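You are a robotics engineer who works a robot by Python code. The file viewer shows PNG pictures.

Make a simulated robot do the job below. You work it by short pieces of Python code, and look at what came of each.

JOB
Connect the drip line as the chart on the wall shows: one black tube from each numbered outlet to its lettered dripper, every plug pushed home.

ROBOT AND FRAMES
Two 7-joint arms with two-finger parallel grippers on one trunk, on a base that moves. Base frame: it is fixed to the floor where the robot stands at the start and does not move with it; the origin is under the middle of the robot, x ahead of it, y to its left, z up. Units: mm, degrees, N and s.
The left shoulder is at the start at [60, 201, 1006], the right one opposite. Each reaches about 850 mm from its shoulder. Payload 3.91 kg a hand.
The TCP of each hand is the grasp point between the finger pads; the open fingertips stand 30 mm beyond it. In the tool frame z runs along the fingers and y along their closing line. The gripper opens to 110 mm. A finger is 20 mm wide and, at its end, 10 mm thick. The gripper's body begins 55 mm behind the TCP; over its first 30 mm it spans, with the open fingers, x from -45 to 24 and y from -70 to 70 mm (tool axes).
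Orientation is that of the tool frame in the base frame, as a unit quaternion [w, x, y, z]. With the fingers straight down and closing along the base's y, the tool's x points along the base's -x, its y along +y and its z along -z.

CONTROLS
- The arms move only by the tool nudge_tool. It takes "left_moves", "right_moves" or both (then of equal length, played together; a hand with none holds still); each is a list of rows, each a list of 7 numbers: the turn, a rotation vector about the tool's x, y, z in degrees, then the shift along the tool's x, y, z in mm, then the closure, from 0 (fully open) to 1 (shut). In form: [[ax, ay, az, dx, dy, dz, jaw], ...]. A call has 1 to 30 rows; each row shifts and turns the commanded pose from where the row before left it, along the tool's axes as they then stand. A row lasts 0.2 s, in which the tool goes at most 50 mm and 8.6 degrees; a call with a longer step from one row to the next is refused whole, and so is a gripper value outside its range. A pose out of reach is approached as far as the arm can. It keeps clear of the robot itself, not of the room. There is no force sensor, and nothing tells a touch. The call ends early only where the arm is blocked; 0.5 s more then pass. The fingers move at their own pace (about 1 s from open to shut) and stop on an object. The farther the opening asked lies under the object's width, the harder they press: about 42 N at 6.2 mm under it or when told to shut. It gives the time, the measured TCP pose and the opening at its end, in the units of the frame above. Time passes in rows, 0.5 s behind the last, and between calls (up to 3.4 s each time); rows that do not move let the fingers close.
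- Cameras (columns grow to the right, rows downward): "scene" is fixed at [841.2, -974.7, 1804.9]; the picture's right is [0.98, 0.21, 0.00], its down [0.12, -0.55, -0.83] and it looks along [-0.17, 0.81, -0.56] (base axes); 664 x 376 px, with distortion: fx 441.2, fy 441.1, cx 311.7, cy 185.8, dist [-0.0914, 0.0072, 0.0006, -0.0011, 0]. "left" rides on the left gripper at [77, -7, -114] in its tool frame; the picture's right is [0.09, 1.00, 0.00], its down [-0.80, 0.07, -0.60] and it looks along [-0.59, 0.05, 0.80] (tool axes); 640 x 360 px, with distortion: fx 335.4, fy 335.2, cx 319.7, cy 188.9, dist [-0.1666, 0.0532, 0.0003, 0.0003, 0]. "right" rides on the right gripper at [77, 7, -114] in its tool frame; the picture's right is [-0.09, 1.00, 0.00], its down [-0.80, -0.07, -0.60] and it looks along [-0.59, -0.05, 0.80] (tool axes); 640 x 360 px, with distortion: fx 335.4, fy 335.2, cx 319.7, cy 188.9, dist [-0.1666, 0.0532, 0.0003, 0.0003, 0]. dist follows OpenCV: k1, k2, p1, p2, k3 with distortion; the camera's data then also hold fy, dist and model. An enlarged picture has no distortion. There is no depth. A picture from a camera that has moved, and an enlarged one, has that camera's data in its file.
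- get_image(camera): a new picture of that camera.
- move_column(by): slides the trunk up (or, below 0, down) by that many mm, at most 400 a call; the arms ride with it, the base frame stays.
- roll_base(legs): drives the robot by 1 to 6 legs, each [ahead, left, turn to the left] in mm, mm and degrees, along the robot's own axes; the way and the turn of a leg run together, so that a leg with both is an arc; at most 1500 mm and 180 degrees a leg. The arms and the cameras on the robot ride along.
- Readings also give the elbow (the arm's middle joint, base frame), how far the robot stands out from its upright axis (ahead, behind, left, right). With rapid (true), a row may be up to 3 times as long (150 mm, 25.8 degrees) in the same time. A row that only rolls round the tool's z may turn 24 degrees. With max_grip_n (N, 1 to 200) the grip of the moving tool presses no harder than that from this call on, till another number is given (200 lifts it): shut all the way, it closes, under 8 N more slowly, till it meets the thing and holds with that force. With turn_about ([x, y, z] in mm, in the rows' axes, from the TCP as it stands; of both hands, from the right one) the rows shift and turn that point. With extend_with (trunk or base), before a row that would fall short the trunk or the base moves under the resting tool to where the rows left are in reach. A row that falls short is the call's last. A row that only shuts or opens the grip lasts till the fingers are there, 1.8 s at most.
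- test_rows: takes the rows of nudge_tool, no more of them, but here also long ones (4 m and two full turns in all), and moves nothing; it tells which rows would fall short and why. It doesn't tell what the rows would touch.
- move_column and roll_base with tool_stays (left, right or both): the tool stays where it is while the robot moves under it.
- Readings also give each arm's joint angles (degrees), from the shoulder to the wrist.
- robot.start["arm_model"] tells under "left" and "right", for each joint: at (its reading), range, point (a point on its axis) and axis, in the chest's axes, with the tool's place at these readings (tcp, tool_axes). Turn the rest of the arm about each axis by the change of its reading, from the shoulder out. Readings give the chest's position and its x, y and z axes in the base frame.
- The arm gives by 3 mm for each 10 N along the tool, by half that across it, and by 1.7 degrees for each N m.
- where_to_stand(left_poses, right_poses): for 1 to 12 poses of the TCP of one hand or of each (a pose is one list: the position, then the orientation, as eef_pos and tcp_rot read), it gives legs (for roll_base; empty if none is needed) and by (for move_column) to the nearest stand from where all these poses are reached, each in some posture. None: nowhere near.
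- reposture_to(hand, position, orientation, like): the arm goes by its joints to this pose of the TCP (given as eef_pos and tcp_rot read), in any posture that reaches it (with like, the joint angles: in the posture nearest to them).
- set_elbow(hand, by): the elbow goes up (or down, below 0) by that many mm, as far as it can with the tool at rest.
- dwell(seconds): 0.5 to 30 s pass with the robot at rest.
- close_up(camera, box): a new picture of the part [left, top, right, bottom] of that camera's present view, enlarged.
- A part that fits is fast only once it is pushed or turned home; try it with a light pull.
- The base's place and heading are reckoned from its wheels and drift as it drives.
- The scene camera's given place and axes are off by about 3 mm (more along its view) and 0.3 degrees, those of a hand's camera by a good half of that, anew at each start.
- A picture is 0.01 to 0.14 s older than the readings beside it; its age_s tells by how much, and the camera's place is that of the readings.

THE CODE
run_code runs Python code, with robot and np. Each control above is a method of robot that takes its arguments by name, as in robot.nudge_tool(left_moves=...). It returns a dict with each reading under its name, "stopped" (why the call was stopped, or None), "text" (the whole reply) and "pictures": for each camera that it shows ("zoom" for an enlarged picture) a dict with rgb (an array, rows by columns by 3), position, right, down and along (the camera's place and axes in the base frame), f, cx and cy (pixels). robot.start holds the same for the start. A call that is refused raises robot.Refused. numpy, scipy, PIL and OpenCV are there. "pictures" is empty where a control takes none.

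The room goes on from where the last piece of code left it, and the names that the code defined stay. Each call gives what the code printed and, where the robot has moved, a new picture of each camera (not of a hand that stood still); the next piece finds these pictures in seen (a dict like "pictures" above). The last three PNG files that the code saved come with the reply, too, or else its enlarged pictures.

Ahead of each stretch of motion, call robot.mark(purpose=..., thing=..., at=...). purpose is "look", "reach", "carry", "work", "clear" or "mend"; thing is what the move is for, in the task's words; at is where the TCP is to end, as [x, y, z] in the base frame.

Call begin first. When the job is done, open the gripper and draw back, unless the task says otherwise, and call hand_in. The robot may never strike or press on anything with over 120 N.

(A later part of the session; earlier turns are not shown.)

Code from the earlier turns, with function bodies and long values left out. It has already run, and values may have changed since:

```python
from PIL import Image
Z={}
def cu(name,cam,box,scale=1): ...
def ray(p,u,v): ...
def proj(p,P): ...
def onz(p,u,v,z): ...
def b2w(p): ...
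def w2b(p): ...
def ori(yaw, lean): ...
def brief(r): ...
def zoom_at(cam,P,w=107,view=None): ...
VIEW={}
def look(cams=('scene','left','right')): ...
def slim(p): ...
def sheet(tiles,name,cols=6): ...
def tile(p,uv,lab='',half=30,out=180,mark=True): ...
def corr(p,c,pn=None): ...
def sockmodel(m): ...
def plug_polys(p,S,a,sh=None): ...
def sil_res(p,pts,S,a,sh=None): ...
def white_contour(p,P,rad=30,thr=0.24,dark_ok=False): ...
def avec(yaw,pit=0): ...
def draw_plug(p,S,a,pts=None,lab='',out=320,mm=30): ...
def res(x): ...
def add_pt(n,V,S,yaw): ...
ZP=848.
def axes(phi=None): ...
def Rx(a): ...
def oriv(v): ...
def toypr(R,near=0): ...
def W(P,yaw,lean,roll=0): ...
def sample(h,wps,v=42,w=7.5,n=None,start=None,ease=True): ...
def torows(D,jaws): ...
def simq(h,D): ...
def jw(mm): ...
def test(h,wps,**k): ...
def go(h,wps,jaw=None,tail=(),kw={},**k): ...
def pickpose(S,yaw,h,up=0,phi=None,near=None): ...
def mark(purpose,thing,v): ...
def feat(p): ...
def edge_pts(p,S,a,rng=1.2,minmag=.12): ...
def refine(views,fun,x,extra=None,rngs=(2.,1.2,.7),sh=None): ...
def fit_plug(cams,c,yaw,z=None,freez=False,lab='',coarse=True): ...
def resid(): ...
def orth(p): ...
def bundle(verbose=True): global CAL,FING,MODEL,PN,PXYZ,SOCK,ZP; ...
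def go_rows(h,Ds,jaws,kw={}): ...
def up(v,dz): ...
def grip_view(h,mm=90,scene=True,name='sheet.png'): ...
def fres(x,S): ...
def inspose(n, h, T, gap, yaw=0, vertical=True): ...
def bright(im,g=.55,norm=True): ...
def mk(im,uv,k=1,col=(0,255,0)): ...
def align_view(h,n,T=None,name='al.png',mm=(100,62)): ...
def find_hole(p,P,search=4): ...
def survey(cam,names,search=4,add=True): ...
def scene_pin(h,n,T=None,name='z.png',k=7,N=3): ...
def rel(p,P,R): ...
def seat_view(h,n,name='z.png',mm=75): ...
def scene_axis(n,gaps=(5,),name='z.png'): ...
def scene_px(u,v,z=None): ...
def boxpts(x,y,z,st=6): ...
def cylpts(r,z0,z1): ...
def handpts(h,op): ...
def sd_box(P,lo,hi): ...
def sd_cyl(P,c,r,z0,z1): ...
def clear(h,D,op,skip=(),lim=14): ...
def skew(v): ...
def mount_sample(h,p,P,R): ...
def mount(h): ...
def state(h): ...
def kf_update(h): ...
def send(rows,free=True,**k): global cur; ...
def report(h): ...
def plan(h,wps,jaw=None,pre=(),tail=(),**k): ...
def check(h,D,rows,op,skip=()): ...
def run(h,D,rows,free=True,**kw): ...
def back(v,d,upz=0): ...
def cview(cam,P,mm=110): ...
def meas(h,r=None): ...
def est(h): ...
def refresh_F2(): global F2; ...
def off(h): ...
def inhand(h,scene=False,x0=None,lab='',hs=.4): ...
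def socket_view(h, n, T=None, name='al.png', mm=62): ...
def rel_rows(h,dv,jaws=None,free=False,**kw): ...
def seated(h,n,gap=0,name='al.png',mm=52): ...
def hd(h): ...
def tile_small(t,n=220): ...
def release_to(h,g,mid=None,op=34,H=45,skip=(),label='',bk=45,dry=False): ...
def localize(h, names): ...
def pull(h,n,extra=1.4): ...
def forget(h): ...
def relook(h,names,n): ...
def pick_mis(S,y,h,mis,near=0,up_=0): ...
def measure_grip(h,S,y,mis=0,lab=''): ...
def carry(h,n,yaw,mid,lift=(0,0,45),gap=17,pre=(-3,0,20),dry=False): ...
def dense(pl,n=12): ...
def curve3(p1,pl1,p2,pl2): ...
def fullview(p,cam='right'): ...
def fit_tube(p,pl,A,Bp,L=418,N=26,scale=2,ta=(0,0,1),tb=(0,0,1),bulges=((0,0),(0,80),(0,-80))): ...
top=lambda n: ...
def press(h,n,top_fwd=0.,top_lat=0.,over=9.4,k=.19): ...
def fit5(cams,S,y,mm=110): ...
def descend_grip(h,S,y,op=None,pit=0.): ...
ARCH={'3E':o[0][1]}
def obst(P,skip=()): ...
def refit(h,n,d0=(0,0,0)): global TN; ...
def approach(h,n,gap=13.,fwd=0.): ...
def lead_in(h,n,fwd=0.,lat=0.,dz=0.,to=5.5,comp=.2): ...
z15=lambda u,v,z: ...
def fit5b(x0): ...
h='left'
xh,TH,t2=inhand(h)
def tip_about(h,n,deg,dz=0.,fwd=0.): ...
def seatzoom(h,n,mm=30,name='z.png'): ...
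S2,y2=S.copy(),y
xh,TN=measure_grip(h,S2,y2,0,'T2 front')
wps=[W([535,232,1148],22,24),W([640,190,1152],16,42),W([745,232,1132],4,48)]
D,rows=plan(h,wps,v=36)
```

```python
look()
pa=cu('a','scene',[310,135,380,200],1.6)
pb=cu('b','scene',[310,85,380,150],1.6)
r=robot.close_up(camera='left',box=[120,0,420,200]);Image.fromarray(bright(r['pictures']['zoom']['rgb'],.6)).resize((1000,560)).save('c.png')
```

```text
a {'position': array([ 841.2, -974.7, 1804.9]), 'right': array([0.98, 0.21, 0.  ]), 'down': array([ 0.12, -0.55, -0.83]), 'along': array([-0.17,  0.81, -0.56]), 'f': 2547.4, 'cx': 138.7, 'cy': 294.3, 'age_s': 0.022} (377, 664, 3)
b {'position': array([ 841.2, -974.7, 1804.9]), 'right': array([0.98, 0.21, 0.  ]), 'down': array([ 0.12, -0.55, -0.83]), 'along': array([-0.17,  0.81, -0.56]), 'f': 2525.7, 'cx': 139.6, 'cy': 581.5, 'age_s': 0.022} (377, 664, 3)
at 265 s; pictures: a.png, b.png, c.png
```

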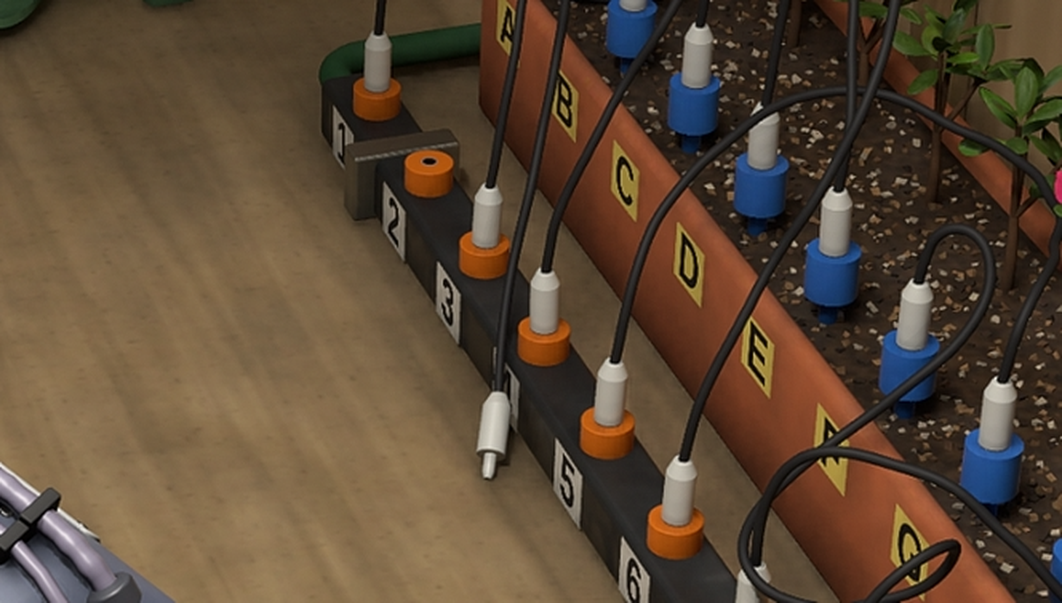

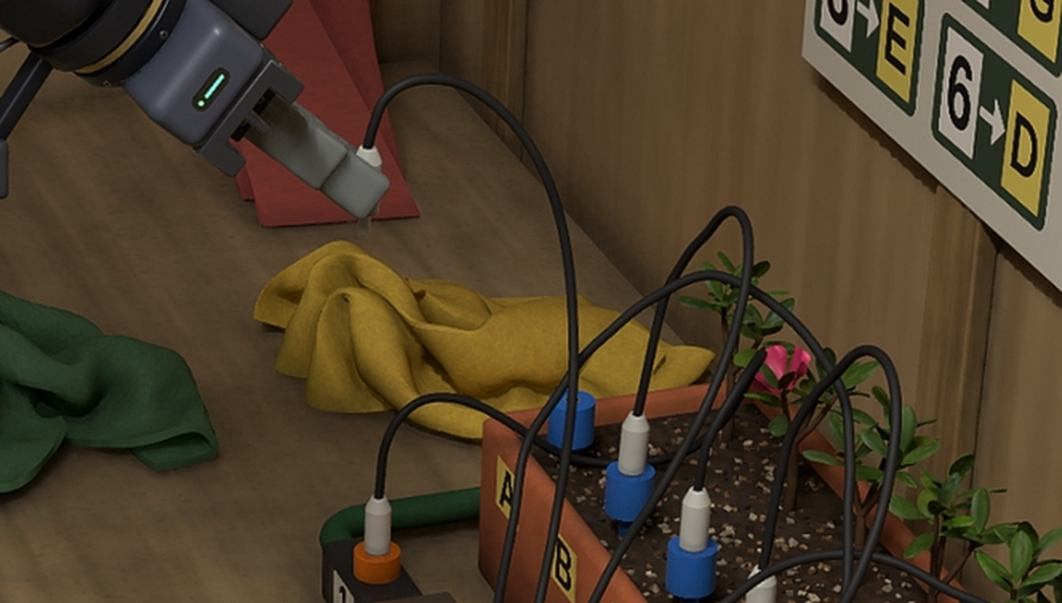

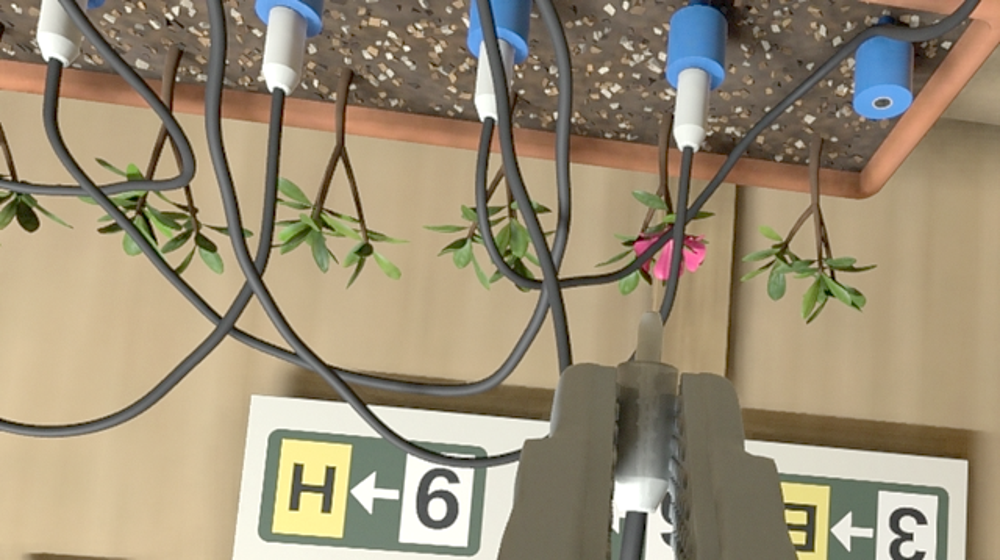

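```python
pl_=r['pictures']['zoom'];pl_=corr(pl_,CAL['left'])
sx=pl_['rgb'].shape[1]/1000;sy=pl_['rgb'].shape[0]/560
def tri(pA,LA,pB,LB):
    # for each point of LA find the nearest ray of polyline LB
    LB=dense(np.array(LB,float),1);RB=[ray(pB,*q) for q in LB];out=[]
    for q in LA:
        o,d=ray(pA,*q);best=None
        for o2,d2 in RB:
            A_=np.c_[d,-d2];s=np.linalg.lstsq(A_,o2-o,rcond=None)[0];e=np.linalg.norm(o+s[0]*d-o2-s[1]*d2)
            if best is None or e<best[0]: best=(e,w2b(o+s[0]*d))
        out.append(np.r_[best[1],best[0]])
    return np.array(out)
pbc=corr(pb,CAL['scene'])
T2s=np.array([(470,88),(520,130),(552,195),(570,280),(573,380),(563,480),(543,600)])/1.6
E3s=np.array([(500,600),(510,510),(530,435),(580,360),(640,305),(700,275),(760,295),(820,360)])/1.6
print(tri(pl_,np.array([(485,2),(497,80),(515,180),(548,265),(565,360)])*[sx,sy],pbc,T2s).round(0))
print(tri(pl_,np.array([(545,2),(563,70),(565,180),(552,270),(525,345),(470,388)])*[sx,sy],pbc,E3s).round(0))
c=scene_px(*proj(corr(VIEW['scene'],CAL['scene']),onz(corr(pa,CAL['scene']),492/1.6,425/1.6,ZP)));print(c)
```

```text
[[ 842.  189.  981.    8.]
 [ 853.  193.  997.   12.]
 [ 853.  201. 1027.    2.]
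 [ 850.  213. 1053.   17.]
 [ 859.  220. 1078.   11.]]
[[ 837.  206.  982.   16.]
 [ 839.  212. 1000.    0.]
 [ 859.  216. 1022.    9.]
 [ 971.  214. 1005.   11.]
 [ 939.  205. 1050.    5.]
 [ 904.  189. 1078.    1.]]
[787.39  99.86 846.86]
at 265 s; pictures: none, as the robot has not moved
```

```python
wps=[W([685,222,1155],-18,44),W([635,232,1165],-68,40)]
D,rows=plan(h,wps,v=30,w=7.5)
if check(h,D,rows,11):
    mark('mend','free plug of the black tube away from the manifold',wps[-1]);run(h,D,rows)
    cu('a','scene',[240,70,400,200],1.6)
```

```text
clear {}
11 rows; every row is in reach | q min [  7.   2.  20.  78. -43.  39. -75.] max [26. 10. 25. 94. 15. 80. 27.] step 16.0
left t 267.6 est [ 634.99  232.52 1165.72  -68.03   40.06   -0.03] read-est [-0.02  1.    1.58 -0.07  0.11 -0.05] open 10.5 q [ 24.   9.  21.  78.  16.  81. -75.]
a {'position': array([ 841.2, -974.7, 1804.9]), 'right': array([0.98, 0.21, 0.  ]), 'down': array([ 0.12, -0.55, -0.83]), 'along': array([-0.17,  0.81, -0.56]), 'f': 1264.6, 'cx': 307.5, 'cy': 335.7, 'age_s': 0.015} (377, 664, 3)
at 268 s; pictures: scene, left, a.png
```

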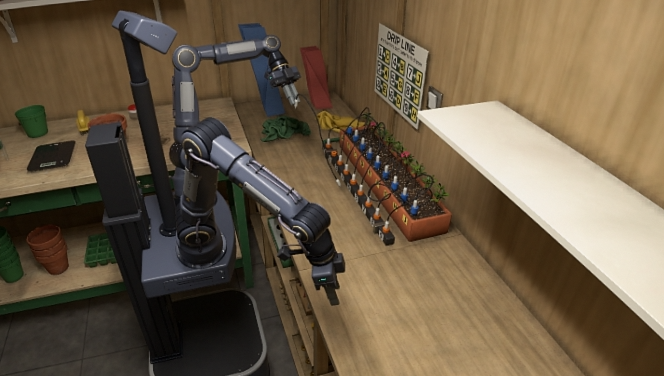

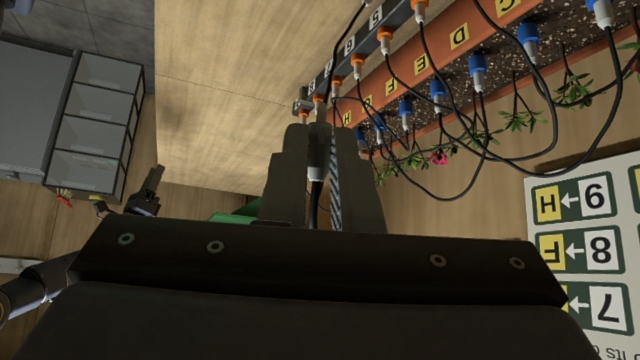

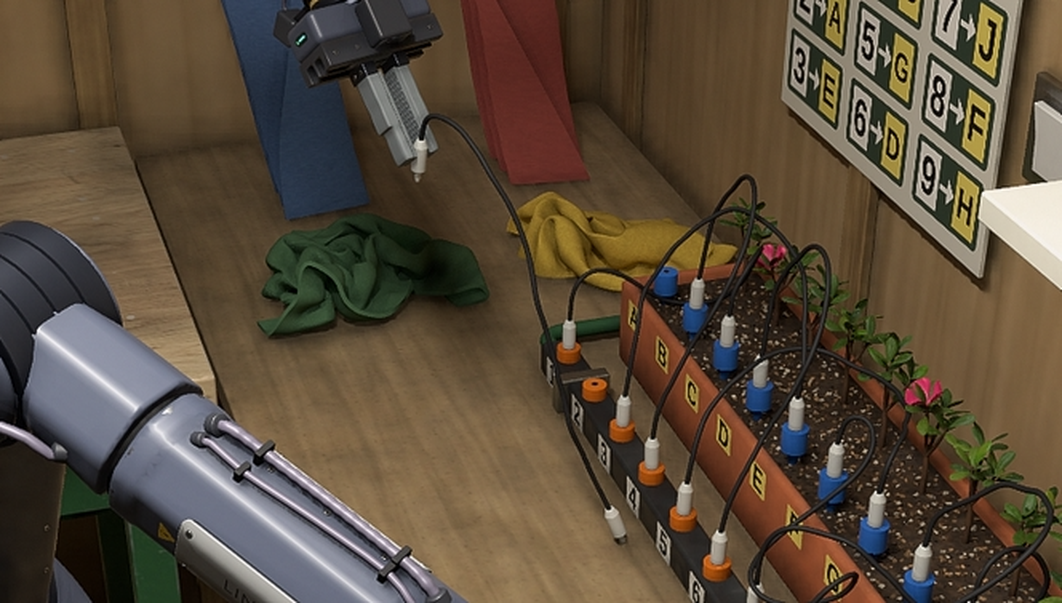

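```python
print(w2b(onz(corr(Z['a'],CAL['scene']),623/1.6,542/1.6,843)))
wps=[W([585,240,1198],-74,42)]
D,rows=plan(h,wps,v=24,w=7.5)
if check(h,D,rows,11):
    mark('mend','free plug of the black tube away from the manifold',wps[-1]);run(h,D,rows)
```

```text
[773.01  66.11 843.  ]
clear {}
4 rows; every row is in reach | q min [ 25.   3.  20.  78.  16.  82. -82.] max [ 27.   8.  21.  79.  21.  90. -76.] step 3.0
left t 271.6 est [ 584.99  240.32 1198.    -74.04   42.02    0.  ] read-est [ 0.03  0.74 -0.   -0.11  0.06  0.03] open 10.5 q [ 27.   3.  20.  79.  21.  90. -82.]
at 272 s; pictures: scene, left
```

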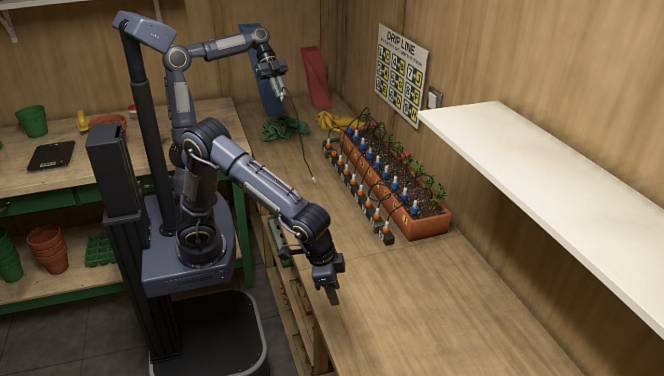

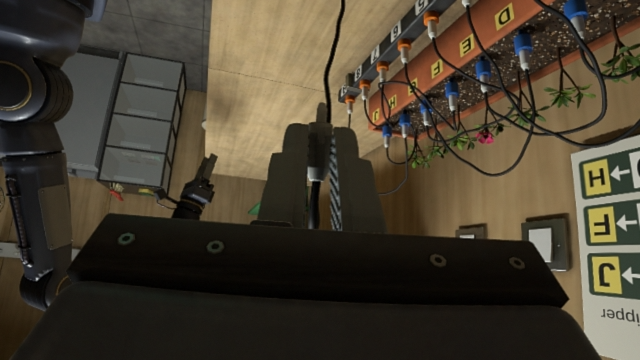

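```python
look();pa=cu('a','scene',[240,70,400,200],1.6)
Image.fromarray(bright(VIEW['left']['rgb'],.7)).save('b.png')
```

```text
a {'position': array([ 841.2, -974.7, 1804.9]), 'right': array([0.98, 0.21, 0.  ]), 'down': array([ 0.12, -0.55, -0.83]), 'along': array([-0.17,  0.81, -0.56]), 'f': 1264.6, 'cx': 307.5, 'cy': 335.7, 'age_s': 0.039} (377, 664, 3)
at 272 s; pictures: a.png, b.png
```

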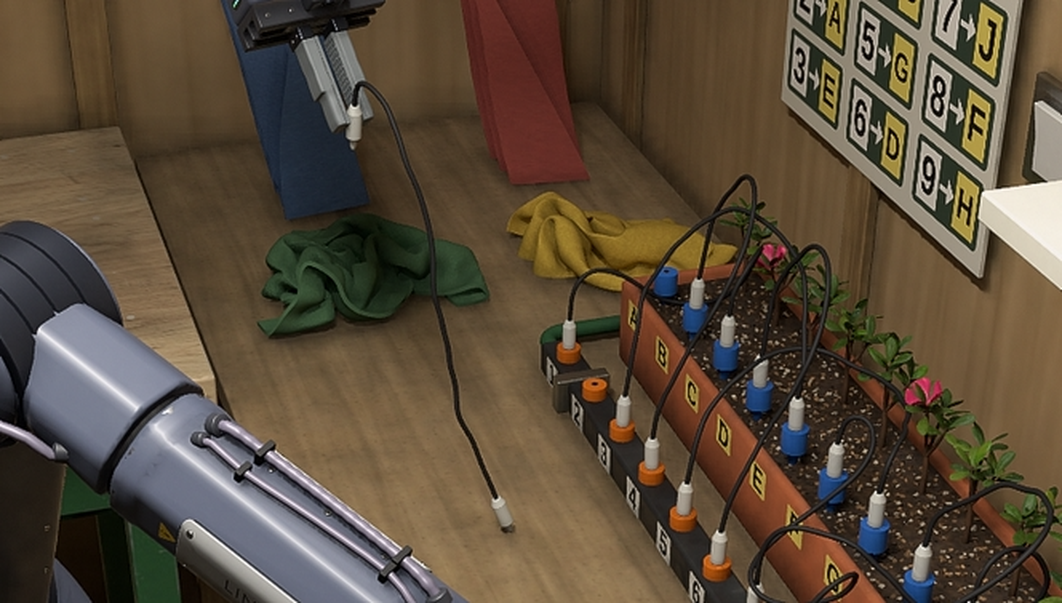

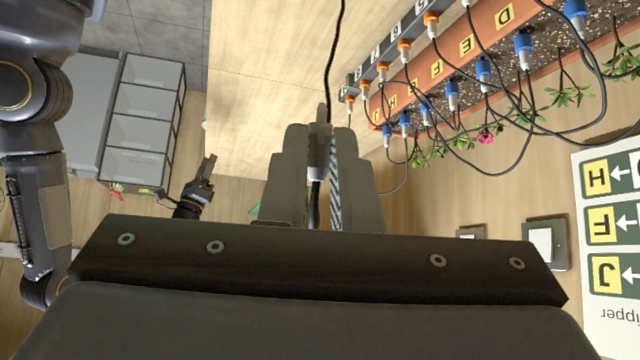

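```python
print(w2b(onz(corr(Z['a'],CAL['scene']),507/1.6,530/1.6,843)))
hv=inspose('2',h,TN,17,yaw=-22)
wps=[W([675,272,1135],-66,44),W([752,285,1045],-45,47),W(hv[:3]+[-8,4,30],-26,49),hv]
D,rows=plan(h,wps,v=34)
if check(h,D,rows,11):
    mark('carry','plug of the black tube to outlet 2',up(hv,-17));run(h,D,rows)
    cu('a','scene',[260,100,400,215],1.6)
```

```text
[684.41 111.31 843.  ]
clear {}
12 rows; every row is in reach | q min [ 23.   5.  13.  73.  19.  11. -82.] max [ 27.  33.  20.  94.  27.  89. -69.] step 11.0
left t 274.8 est [791.5  267.58 930.32 -21.96  50.03   0.01] read-est [ 0.63 -0.71  1.18  0.18 -0.03  0.02] open 10.5 q [ 26.  33.  17.  95.  23.  10. -66.]
a {'position': array([ 841.2, -974.7, 1804.9]), 'right': array([0.98, 0.21, 0.  ]), 'down': array([ 0.12, -0.55, -0.83]), 'along': array([-0.17,  0.81, -0.56]), 'f': 1434.5, 'cx': 271.6, 'cy': 281.2, 'age_s': 0.036} (377, 664, 3)
at 275 s; pictures: scene, left, a.png
```

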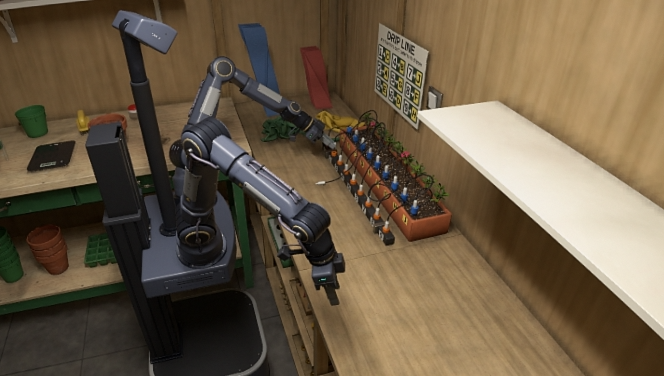

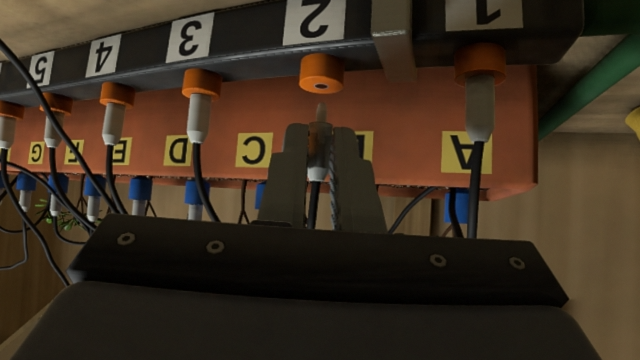

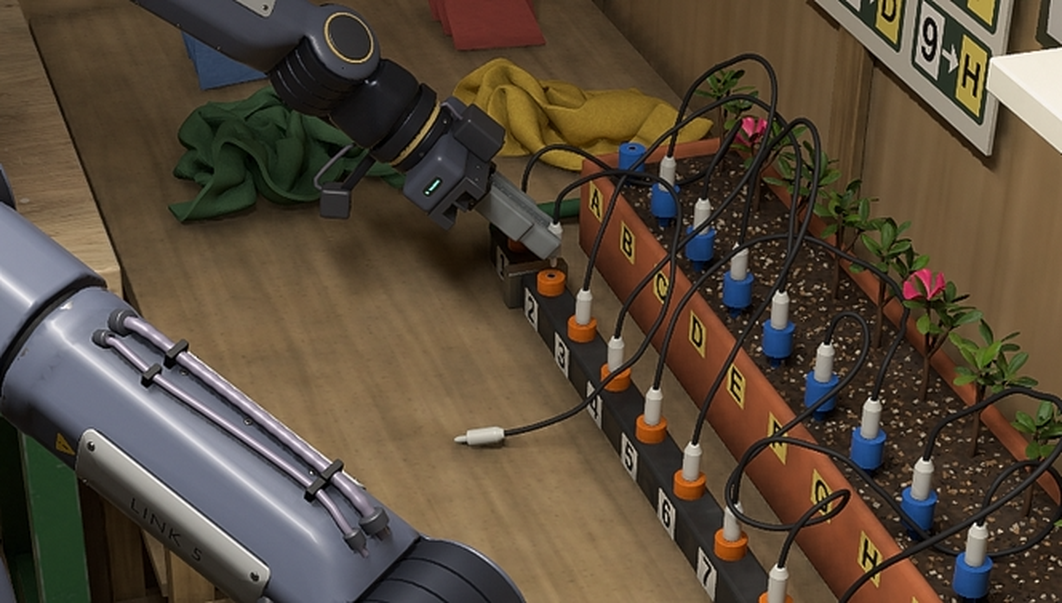

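```python
tl=relook(h,['2'],'2')
```

```text
left 2 off mm [-1.01 -2.39] 1.13
pose fix [ 0.14  0.78  1.68  0.03 -0.08  0.06] model [814.13  37.16 884.44   0.01   0.01   0.73  74.03  95.17   0.36  63.72]
shoulder-socket [ 1.09  0.62 19.56] tip [1.11 0.62 8.56] 11.3 px/mm
at 277 s; pictures: al.png
```

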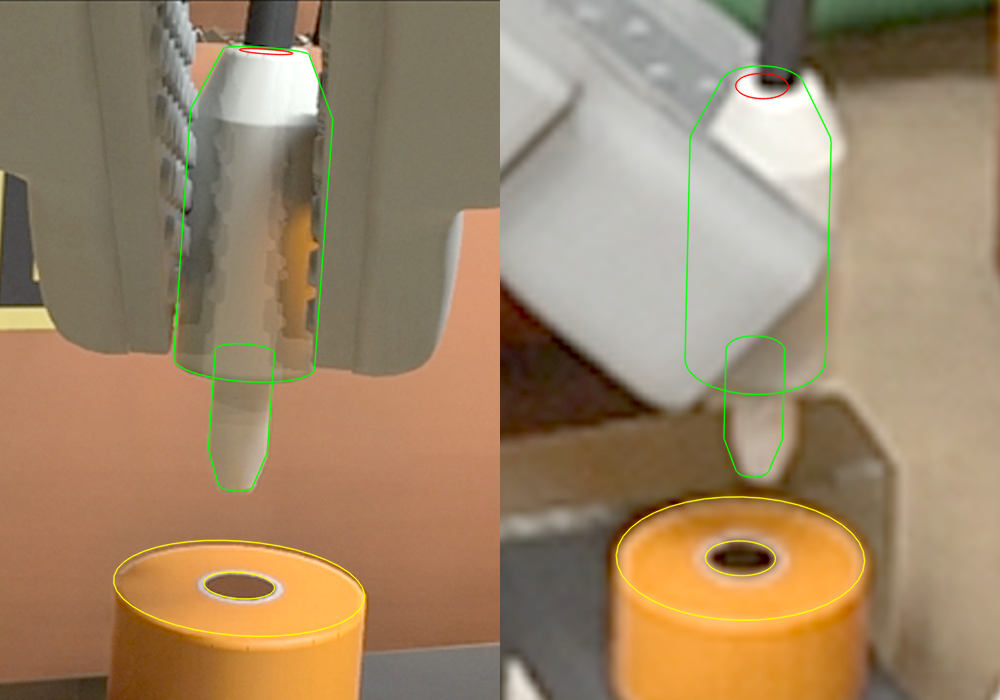

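```python
refit(h,'2',d0=hd(h)[0]*1.1)
v=inspose('2',h,TN,13.4,yaw=-22)+off(h);s0=state(h);print(s0,v)
mark('work','plug into outlet 2',up(v,-13.4))
D=np.array([s0,s0+(v-s0)*[.8,.8,.5,.7,.7,.7],v]);run(h,D,torows(D,[1.,1.]))
```

```text
plug-socket [ 1.68  0.45 19.29] tilt [-0.52  0.26] med 0.09
shoulder-socket [ 1.68  0.45 19.29] tip [1.58 0.5  8.29] 11.3 px/mm
[791.5  267.58 930.32 -21.96  50.03   0.01] [789.58 267.3  924.2  -22.    50.69  -0.02]
left t 277.3 est [789.92 267.49 924.42 -21.99  50.72   0.03] read-est [0.82 0.36 0.48 0.05 0.06 0.16] open 10.5 q [ 29.  34.  21.  96.  23.   8. -69.]
at 277 s; pictures: scene, left, al.png
```

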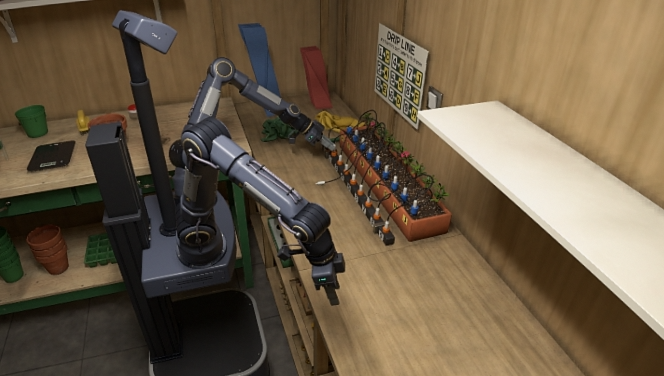

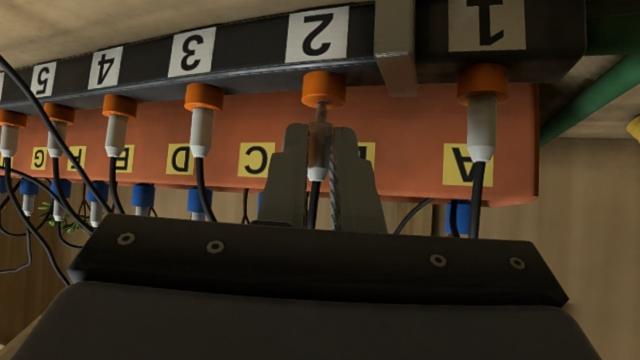

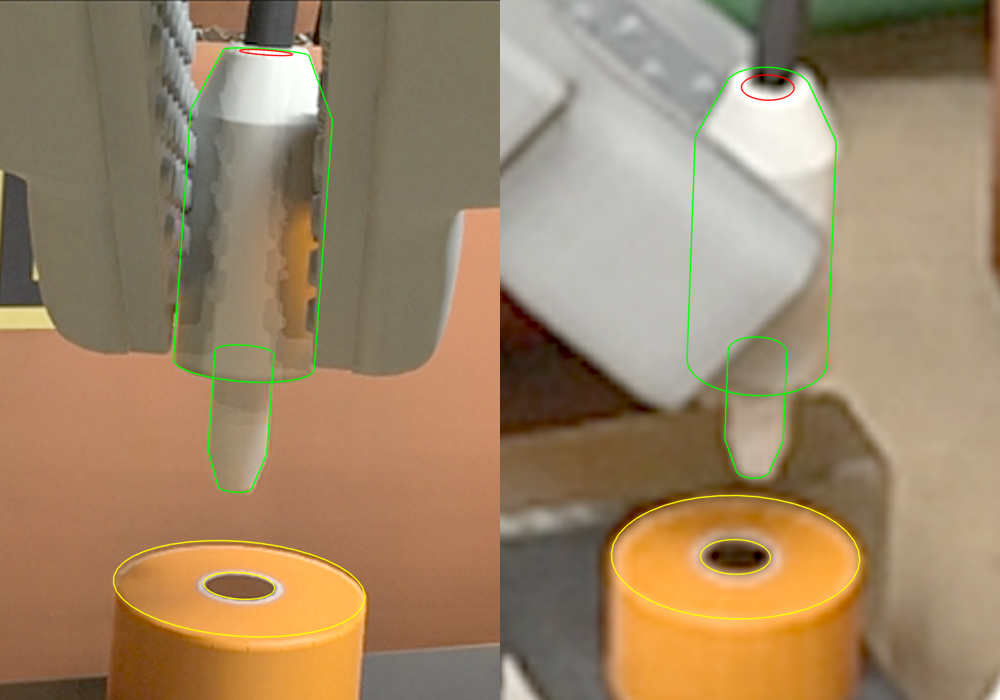

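```python
tl=relook(h,['2'],'2')
```

```text
left 2 off mm [0.03 0.46] 0.47
pose fix [-0.07 -0.05 -0.24 -0.01  0.03 -0.  ] model [814.14  37.16 884.47   0.01   0.01   0.73  74.03  95.18   0.37  63.7 ]
shoulder-socket [-0.32 -0.55 11.37] tip [-0.32 -0.55  0.37] 11.3 px/mm
at 277 s; pictures: al.png
```

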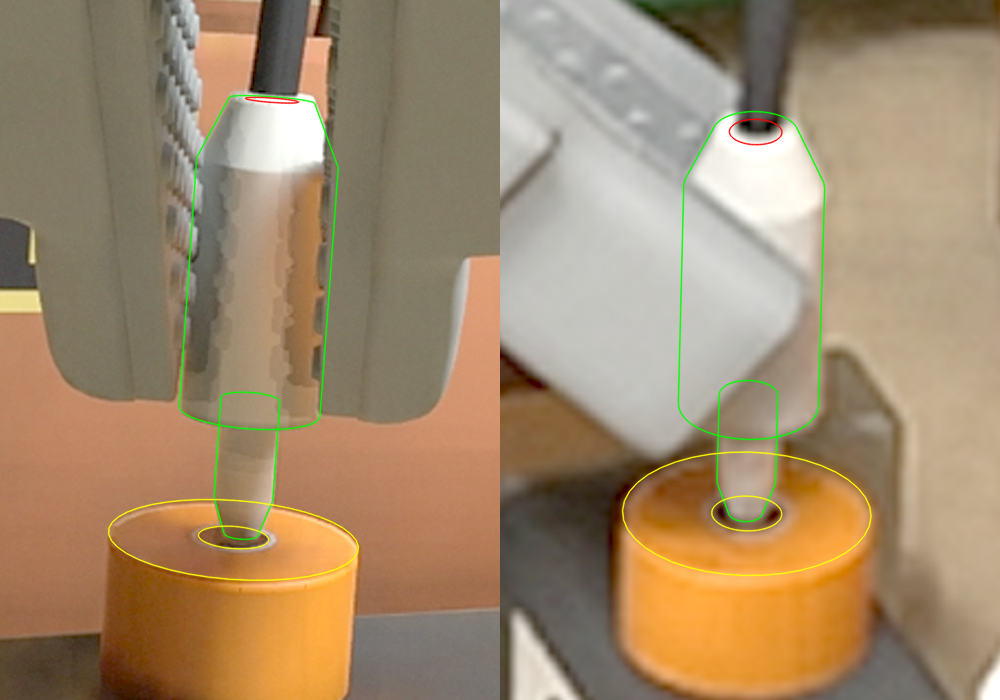

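```python
lead_in(h,'2',fwd=0.2)
```

```text
left t 278.3 est [790.24 268.05 918.55 -21.99  50.72   0.03] read-est [-0.54  0.83  0.25  0.25  0.22  0.3 ] open 10.5 q [ 30.  35.  22.  96.  23.   7. -69.]
at 278 s; pictures: scene, left, al.png
```

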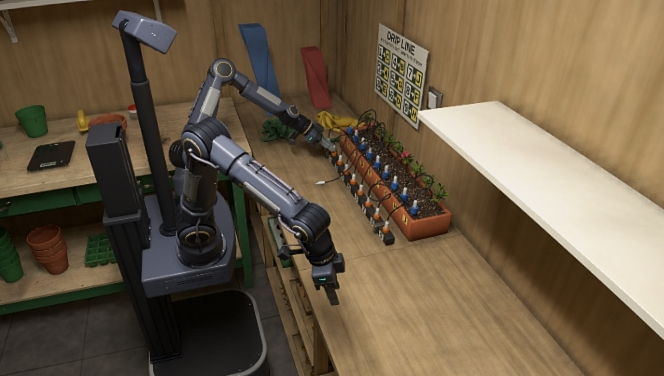

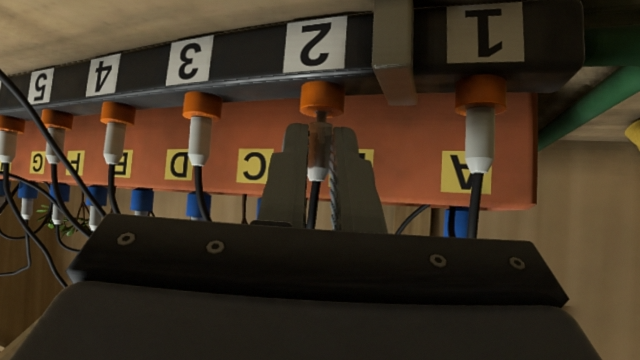

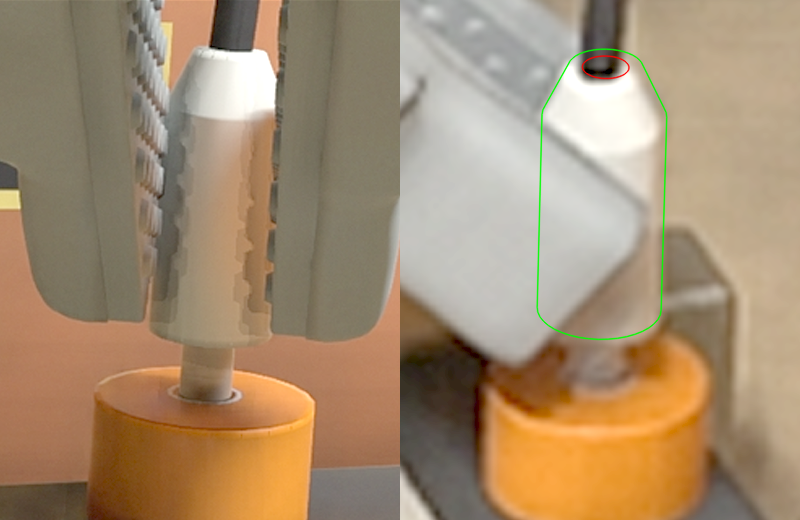

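```python
press(h,'2',top_fwd=-0.4)
```

```text
left t 279.2 est [791.85 267.39 903.65 -21.99  50.72   0.03] read-est [-3.17  0.89  8.95  0.19  0.69  0.43] open 10.5 q [ 32.  36.  24.  96.  23.   6. -70.]
at 279 s; pictures: scene, left, al.png
```

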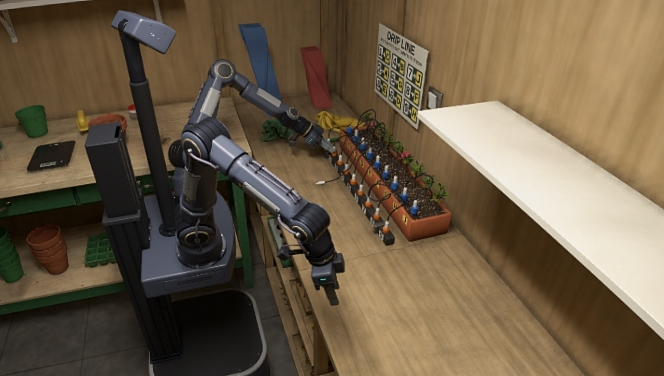

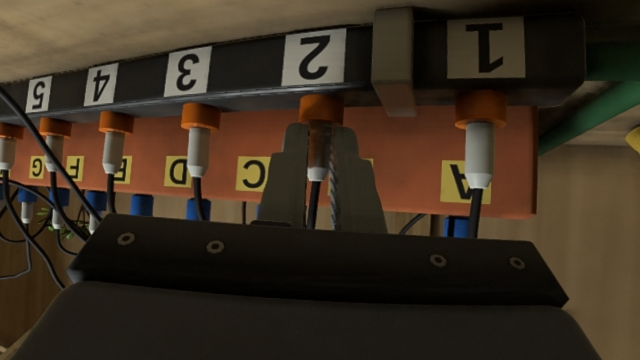

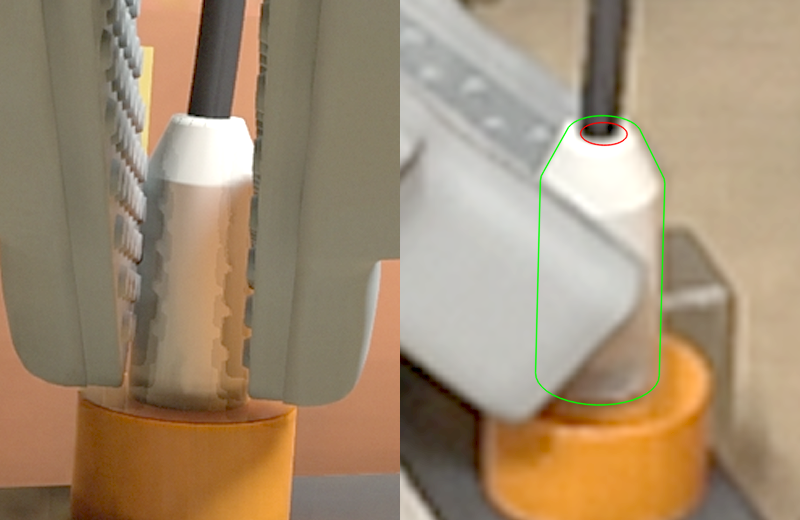

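```python
pull(h,'2',extra=2.8)
```

```text
left t 280.0 est [789.92 268.18 915.85 -21.99  50.72   0.03] read-est [-0.7   0.04 -2.85  0.15 -0.2   0.12] open 10.5 q [ 30.  36.  22.  96.  23.   7. -69.]
at 280 s; pictures: scene, pull.png
```

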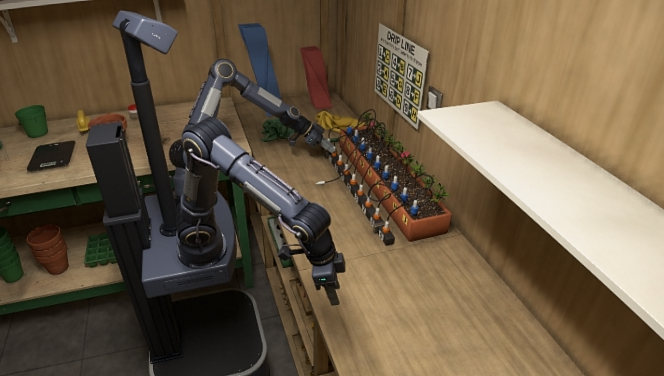

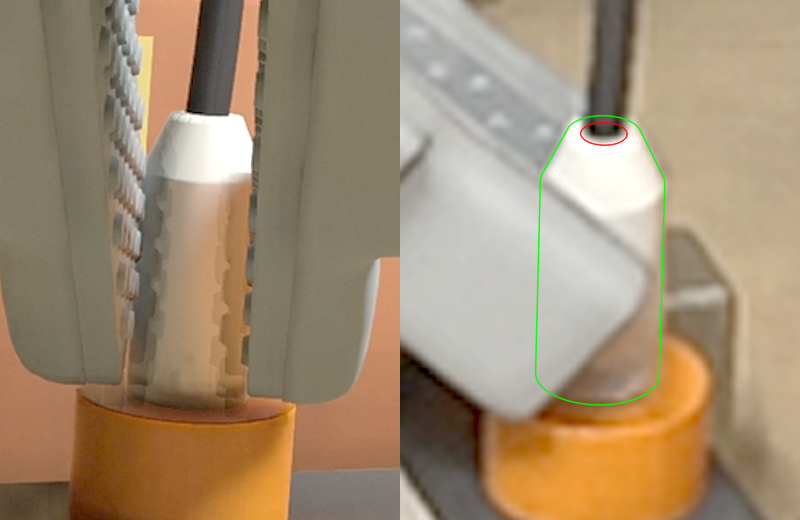

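```python
look()
c=scene_px(321,183);print(c)
S,y,t,V=fit_plug(['scene'],c[:2],180,lab='T2 tail');S3,y3=S.copy(),y
x5,t5=fit5(['scene'],S,y)
sheet(t+t5,'sheet.png',2)
cu('a','scene',[300,105,400,200],1.6)
for mis in (-30,-15,0,15,30):
    g=pick_mis(S,y,h,mis,near=0);print(mis,g);clear(h,[g,up(g,30)],34,lim=20)
```

```text
[707.77 107.41 846.84]
T2 tail ['scene'] shoulder [695.7  108.32 846.84] yaw 181.1 med 0.12
fit5 [724.23 200.14 782.89 178.97  -1.19] 0.02
a {'position': array([ 841.2, -974.7, 1804.9]), 'right': array([0.98, 0.21, 0.  ]), 'down': array([ 0.12, -0.55, -0.83]), 'along': array([-0.17,  0.81, -0.56]), 'f': 1736.5, 'cx': 179.7, 'cy': 320.5, 'age_s': 0.024} (377, 664, 3)
-30 [722.91 102.47 869.84 -28.86 -40.     0.  ]
clear {('fing', 'bench'): (-0.4, 0), ('rail', 's4'): (15.8, 0), ('rail', 'p4'): (2.9, 0), ('rail', 't4'): (-0.7, 0), ('rail', 'arch4B'): (-0.9, 1), ('motor', 'manifold'): (15.4, 0), ('motor', 's4'): (15.5, 0), ('motor', 'p5'): (8.6, 0), ('motor', 't5'): (7.0, 0), ('wrist', 't4'): (8.7, 0), ('wrist', 'p5'): (13.0, 0), ('wrist', 't5'): (0.2, 0), ('wrist', 'tE'): (17.0, 0), ('wrist', 'arch3E'): (4.5, 0), ('wrist', 'arch4B'): (10.4, 0)}
-15 [724.13 105.58 869.84 -13.86 -40.     0.  ]
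clear {('fing', 'bench'): (-0.4, 0), ('rail', 'p4'): (9.8, 0), ('rail', 't4'): (0.7, 0), ('rail', 't5'): (18.7, 0), ('rail', 'arch4B'): (3.4, 0), ('motor', 'manifold'): (15.4, 0), ('motor', 's4'): (2.7, 0), ('motor', 'p4'): (-4.2, 0), ('motor', 't4'): (-0.7, 1), ('motor', 'p5'): (15.3, 0), ('motor', 't5'): (17.5, 0), ('motor', 'arch4B'): (-0.3, 0), ('wrist', 'p4'): (11.1, 0), ('wrist', 't4'): (1.0, 0), ('wrist', 'tD'): (17.4, 0), ('wrist', 't5'): (11.0, 0), ('wrist', 'tE'): (12.9, 0), ('wrist', 'arch3E'): (-0.9, 0), ('wrist', 'arch4B'): (-0.1, 1)}
0 [724.5  108.9  869.84   1.14 -40.     0.  ]
clear {('fing', 'bench'): (-0.4, 0), ('rail', 'p3'): (13.4, 0), ('rail', 't3'): (6.8, 0), ('rail', 'p4'): (12.0, 0), ('rail', 't4'): (3.6, 0), ('rail', 'p5'): (12.4, 0), ('rail', 't5'): (5.3, 0), ('rail', 'arch3E'): (9.3, 0), ('rail', 'arch4B'): (5.7, 0), ('motor', 'manifold'): (15.4, 0), ('motor', 's4'): (5.3, 0), ('motor', 'p4'): (-5.0, 0), ('motor', 't4'): (-1.5, 1), ('motor', 'arch4B'): (-0.2, 1), ('wrist', 'p4'): (7.2, 0), ('wrist', 't4'): (5.2, 0), ('wrist', 'pD'): (18.2, 0), ('wrist', 'tD'): (3.5, 0), ('wrist', 'arch3E'): (0.2, 1), ('wrist', 'arch4B'): (0.6, 1)}
15 [724.   112.2  869.84  16.14 -40.     0.  ]
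clear {('fing', 'bench'): (-0.4, 0), ('rail', 'p4'): (9.9, 0), ('rail', 't4'): (0.4, 0), ('rail', 'arch4B'): (3.1, 0), ('motor', 'manifold'): (15.4, 0), ('motor', 'p3'): (16.3, 0), ('motor', 't3'): (18.3, 0), ('motor', 's4'): (2.8, 0), ('motor', 'p4'): (-5.2, 0), ('motor', 't4'): (-1.7, 1), ('motor', 'arch3E'): (17.9, 0), ('motor', 'arch4B'): (-1.6, 1), ('wrist', 't3'): (12.3, 0), ('wrist', 'tC'): (13.9, 0), ('wrist', 'p4'): (10.7, 0), ('wrist', 't4'): (1.7, 0), ('wrist', 'tD'): (17.2, 0), ('wrist', 'arch3E'): (1.1, 1), ('wrist', 'arch4B'): (-1.1, 1)}
30 [722.66 115.26 869.84  31.14 -40.     0.  ]
clear {('fing', 'bench'): (-0.4, 0), ('rail', 's4'): (16.1, 0), ('rail', 'p4'): (3.3, 0), ('rail', 't4'): (-1.2, 0), ('rail', 'arch4B'): (-0.5, 1), ('motor', 'manifold'): (15.4, 0), ('motor', 'p3'): (9.9, 0), ('motor', 't3'): (8.5, 0), ('motor', 's4'): (14.6, 0), ('motor', 'p4'): (19.3, 0), ('motor', 'arch3E'): (9.6, 0), ('wrist', 'p3'): (14.2, 0), ('wrist', 't3'): (-0.7, 0), ('wrist', 'tC'): (17.9, 0), ('wrist', 't4'): (7.9, 0), ('wrist', 'arch3E'): (1.2, 1), ('wrist', 'arch4B'): (0.6, 0)}
at 280 s; pictures: sheet.png, a.png
```

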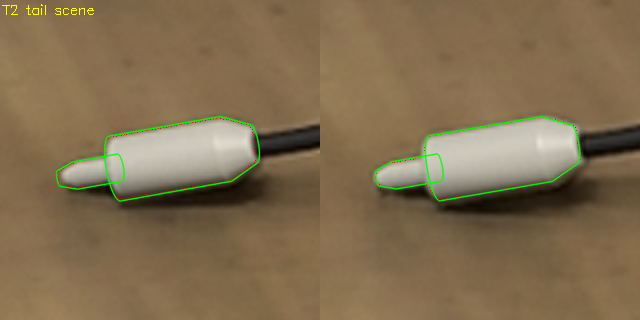

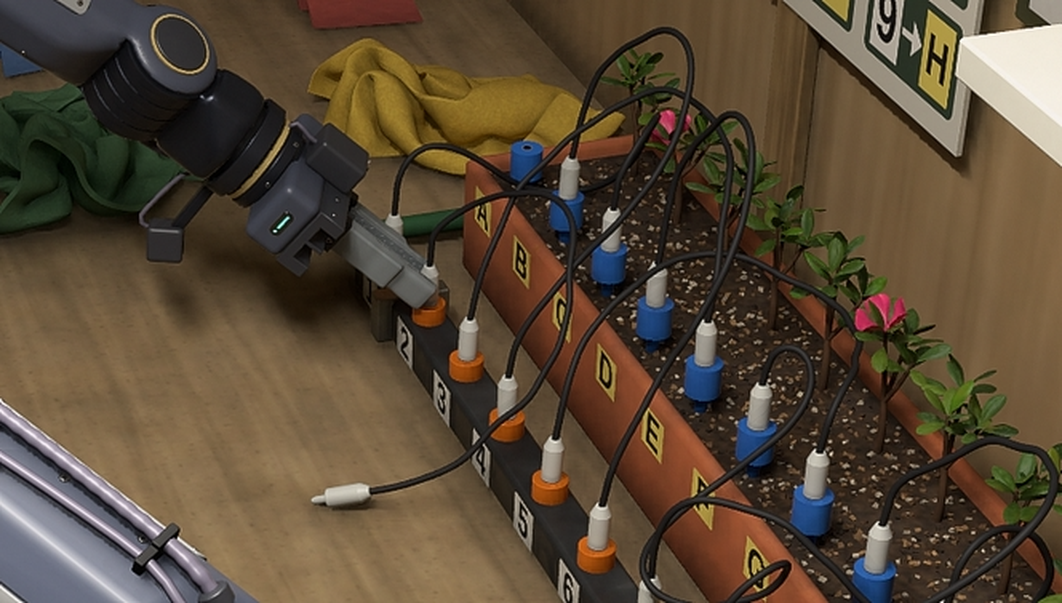

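```python
V=[cview('scene',b2w(S3-10*w2b(avec(y3))),110)[0]]
for pt in (-6,-11,-15):
    fun=lambda x:(b2w([x[0],x[1],ZP]),avec(x[2],pt))
    x,E,med=refine(V,fun,np.r_[S3[:2],y3-1.5*pt],extra=lambda x:[0.],rngs=(3,2,1.2,.7));print(pt,x,med)
    if pt==-11: S4=np.r_[x[:2],ZP];y4=x[2]
def gpose(S,y,pit,phi,sa,sh):
    a,u=axes(phi);R=oriv([y-180,-phi-pit]);return W(np.array(S)-R@(sa*a+sh*u),y-180,-phi-pit)
for phi,sa in ((40,29.3),(36,28.2),(33,27.3),(30,26.3)):
    g=gpose(S4,y4,-11,phi,sa,-22.6);print(phi,g);clear(h,[g,up(g,30)],28,lim=20)
```

```text
-6 [694.71 108.52 171.7 ] 0.11606584937965786
-11 [694.68 108.45 165.77] 0.12916965369063227
-15 [694.89 108.63 159.12] 0.12750337745327622
40 [718.38 102.44 874.62 -14.23 -29.     0.  ]
clear {('fing', 'bench'): (2.7, 0), ('rail', 't4'): (18.8, 0), ('motor', 'p4'): (11.3, 0), ('motor', 't4'): (4.3, 0), ('motor', 'arch4B'): (6.4, 0), ('wrist', 't4'): (11.1, 0), ('wrist', 'arch4B'): (10.5, 0), ('wrist', 'arch3E'): (18.7, 1)}
36 [717.34 102.7  874.41 -14.23 -25.     0.  ]
clear {('fing', 'bench'): (2.2, 0), ('motor', 'p4'): (17.0, 0), ('motor', 't4'): (8.3, 0), ('motor', 'arch4B'): (10.3, 0), ('wrist', 't4'): (17.6, 0), ('wrist', 'arch4B'): (17.3, 0)}
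33 [716.48 102.92 874.24 -14.23 -22.     0.  ]
clear {('fing', 'bench'): (1.8, 0), ('motor', 't4'): (13.0, 0), ('motor', 'arch4B'): (14.9, 0)}
30 [715.53 103.16 874.05 -14.23 -19.     0.  ]
clear {('fing', 'bench'): (1.6, 0), ('motor', 't4'): (18.7, 0), ('motor', 'arch4B'): (19.6, 0)}
at 280 s; pictures: 1348_zoom.png
```

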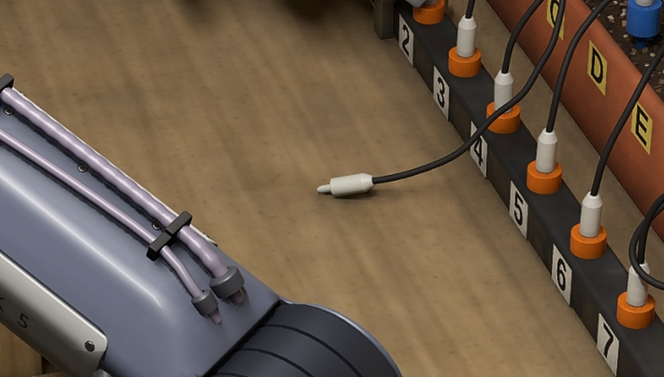

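```python
g=gpose(S4,169,-10,33,27.3,-22.6);print(g)
release_to(h,g,[W([700,205,955],-16,16)],op=30,H=34,skip='2',label='other plug of the black tube for 2-A',bk=55)
cu('a','scene',[290,105,400,200],1.6)
```

```text
[717.22 104.06 873.84 -11.   -23.     0.  ]
clear {}
14 rows; every row is in reach | q min [-25.  20. -24.  51.  -7.   9. -69.] max [ 35.  62.  25. 105.  24.  95.   0.] step 18.0
left t 283.7 est [716.68 104.5  907.08 -10.98 -22.97   0.07] read-est [-1.33  0.83 -1.38  0.16  0.13  0.1 ] open 30.2 q [-22.  62. -20.  52.  -2.  94.   1.]
a {'position': array([ 841.2, -974.7, 1804.9]), 'right': array([0.98, 0.21, 0.  ]), 'down': array([ 0.12, -0.55, -0.83]), 'along': array([-0.17,  0.81, -0.56]), 'f': 1736.5, 'cx': 199.4, 'cy': 320.5, 'age_s': 0.031} (377, 664, 3)
at 284 s; pictures: scene, left, a.png
```

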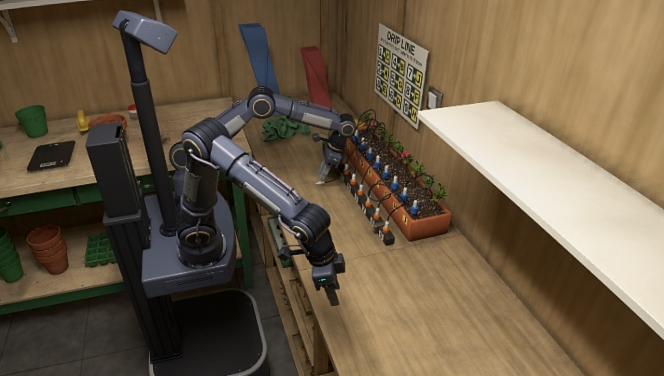

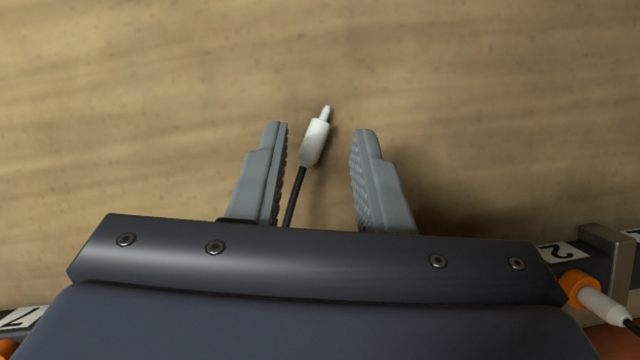

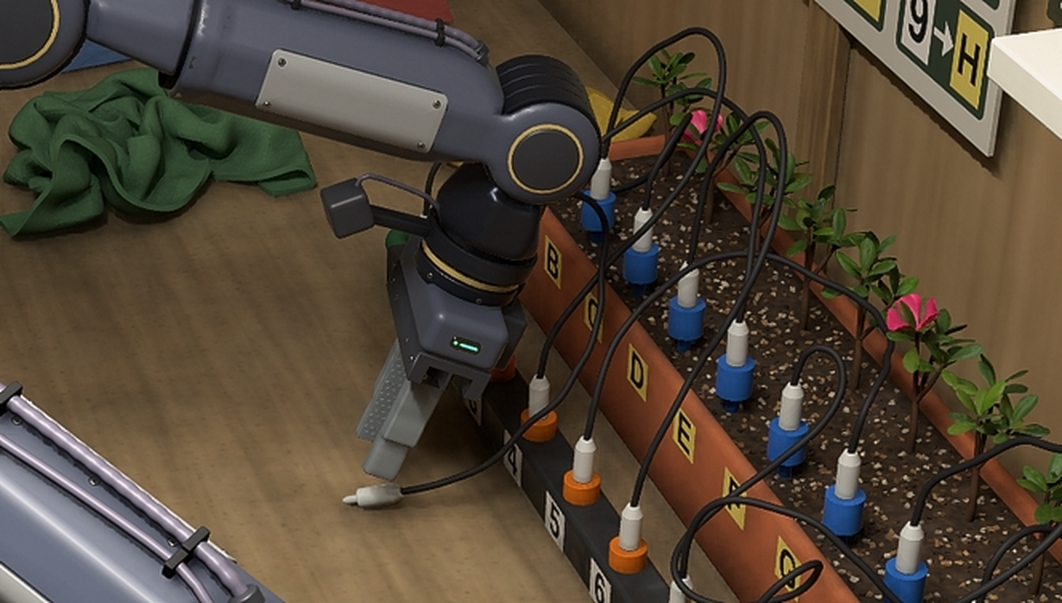

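```python
look()
x5,t5=fit5(['left','scene'],S4,153)
V=[cview(c,b2w(x5[:3]-10*w2b(avec(x5[3]))),110)[0] for c in ('left','scene')]
fun=lambda x:(b2w(x[:3]),avec(x[3],x[4]))
x,E,med=refine(V,fun,np.r_[x5[:4],-17],extra=lambda x:[.05*(x[2]-ZP)],rngs=(3,2,1.2,.7));print(x,med)
sheet(t5+[draw_plug(p,*fun(x),e) for p,e in zip(V,E)],'sheet.png',4)
for phi,sa in ((40,29.3),(37,28.5)):
  for mis in (0,10):
    g=gpose(x[:3],x[3]+mis,x[4],phi,sa,-22.6);print(phi,g);clear(h,[g,up(g,30)],28,lim=20)
```

```text
fit5 [696.86 109.97 845.95 150.27 -19.12] 0.11
[696.85 109.97 846.01 150.33 -18.86] 0.0989906950377705
40 [714.6   99.87 876.87 -29.67 -21.14   0.  ]
clear {('fing', 'bench'): (4.4, 0)}
40 [716.08 103.1  876.87 -19.67 -21.14   0.  ]
clear {('fing', 'bench'): (4.4, 0), ('motor', 't4'): (18.1, 0)}
37 [713.94 100.24 876.61 -29.67 -18.14   0.  ]
clear {('fing', 'bench'): (4.1, 0)}
37 [715.37 103.35 876.61 -19.67 -18.14   0.  ]
clear {('fing', 'bench'): (4.1, 0)}
at 284 s; pictures: sheet.png
```

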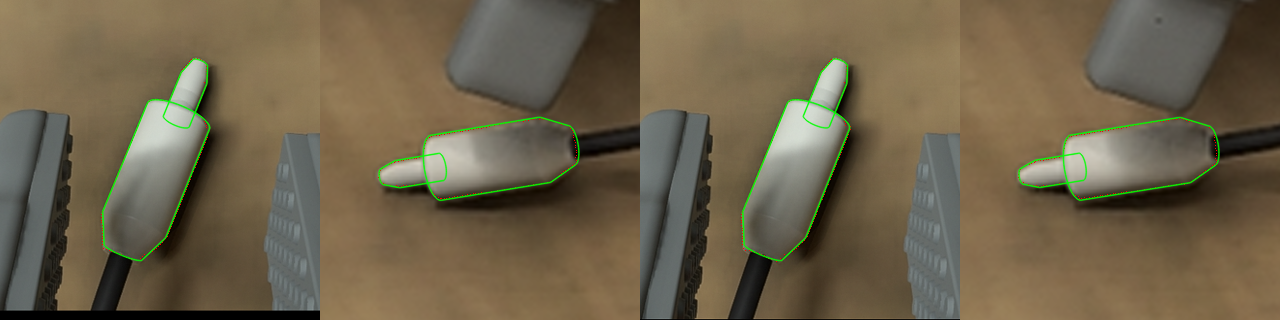

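```python
SA=29.5;SHH=-22.7
Sx=np.r_[x[:2],846.3]
mark('reach','other plug of the black tube for 2-A',gpose(Sx,x[3],x[4],40,SA,SHH))
descend_grip(h,Sx,x[3],pit=x[4])
xh,TH,t2=inhand(h,scene=True);sheet(tile_small(t2,330),'sheet.png',2)
cu('a','scene',[290,105,400,200],1.6)
```

```text
Traceback (most recent call last):
  File "code198", line 4, in <module>
    descend_grip(h,Sx,x[3],pit=x[4])
    ~~~~~~~~~~~~^^^^^^^^^^^^^^^^^^^^
  File "code113", line 6, in descend_grip
    run(h,D,torows(D,[op]*4)+[[0,0,0,0,0,0,1.]])
    ~~~^^^^^^^^^^^^^^^^^^^^^^^^^^^^^^^^^^^^^^^^^
  File "code40", line 47, in run
    CMD[h]=D[-1].copy();send({h:rows},free,**kw);report(h)
                        ~~~~^^^^^^^^^^^^^^^^^^^^
  File "code40", line 23, in send
    cur=robot.nudge_tool(**{h+'_moves':r[i:i+30] for h,r in rows.items()},**k)
Refused: row 1 steps farther than a row can; nothing moved
at 284 s; pictures: scene
```

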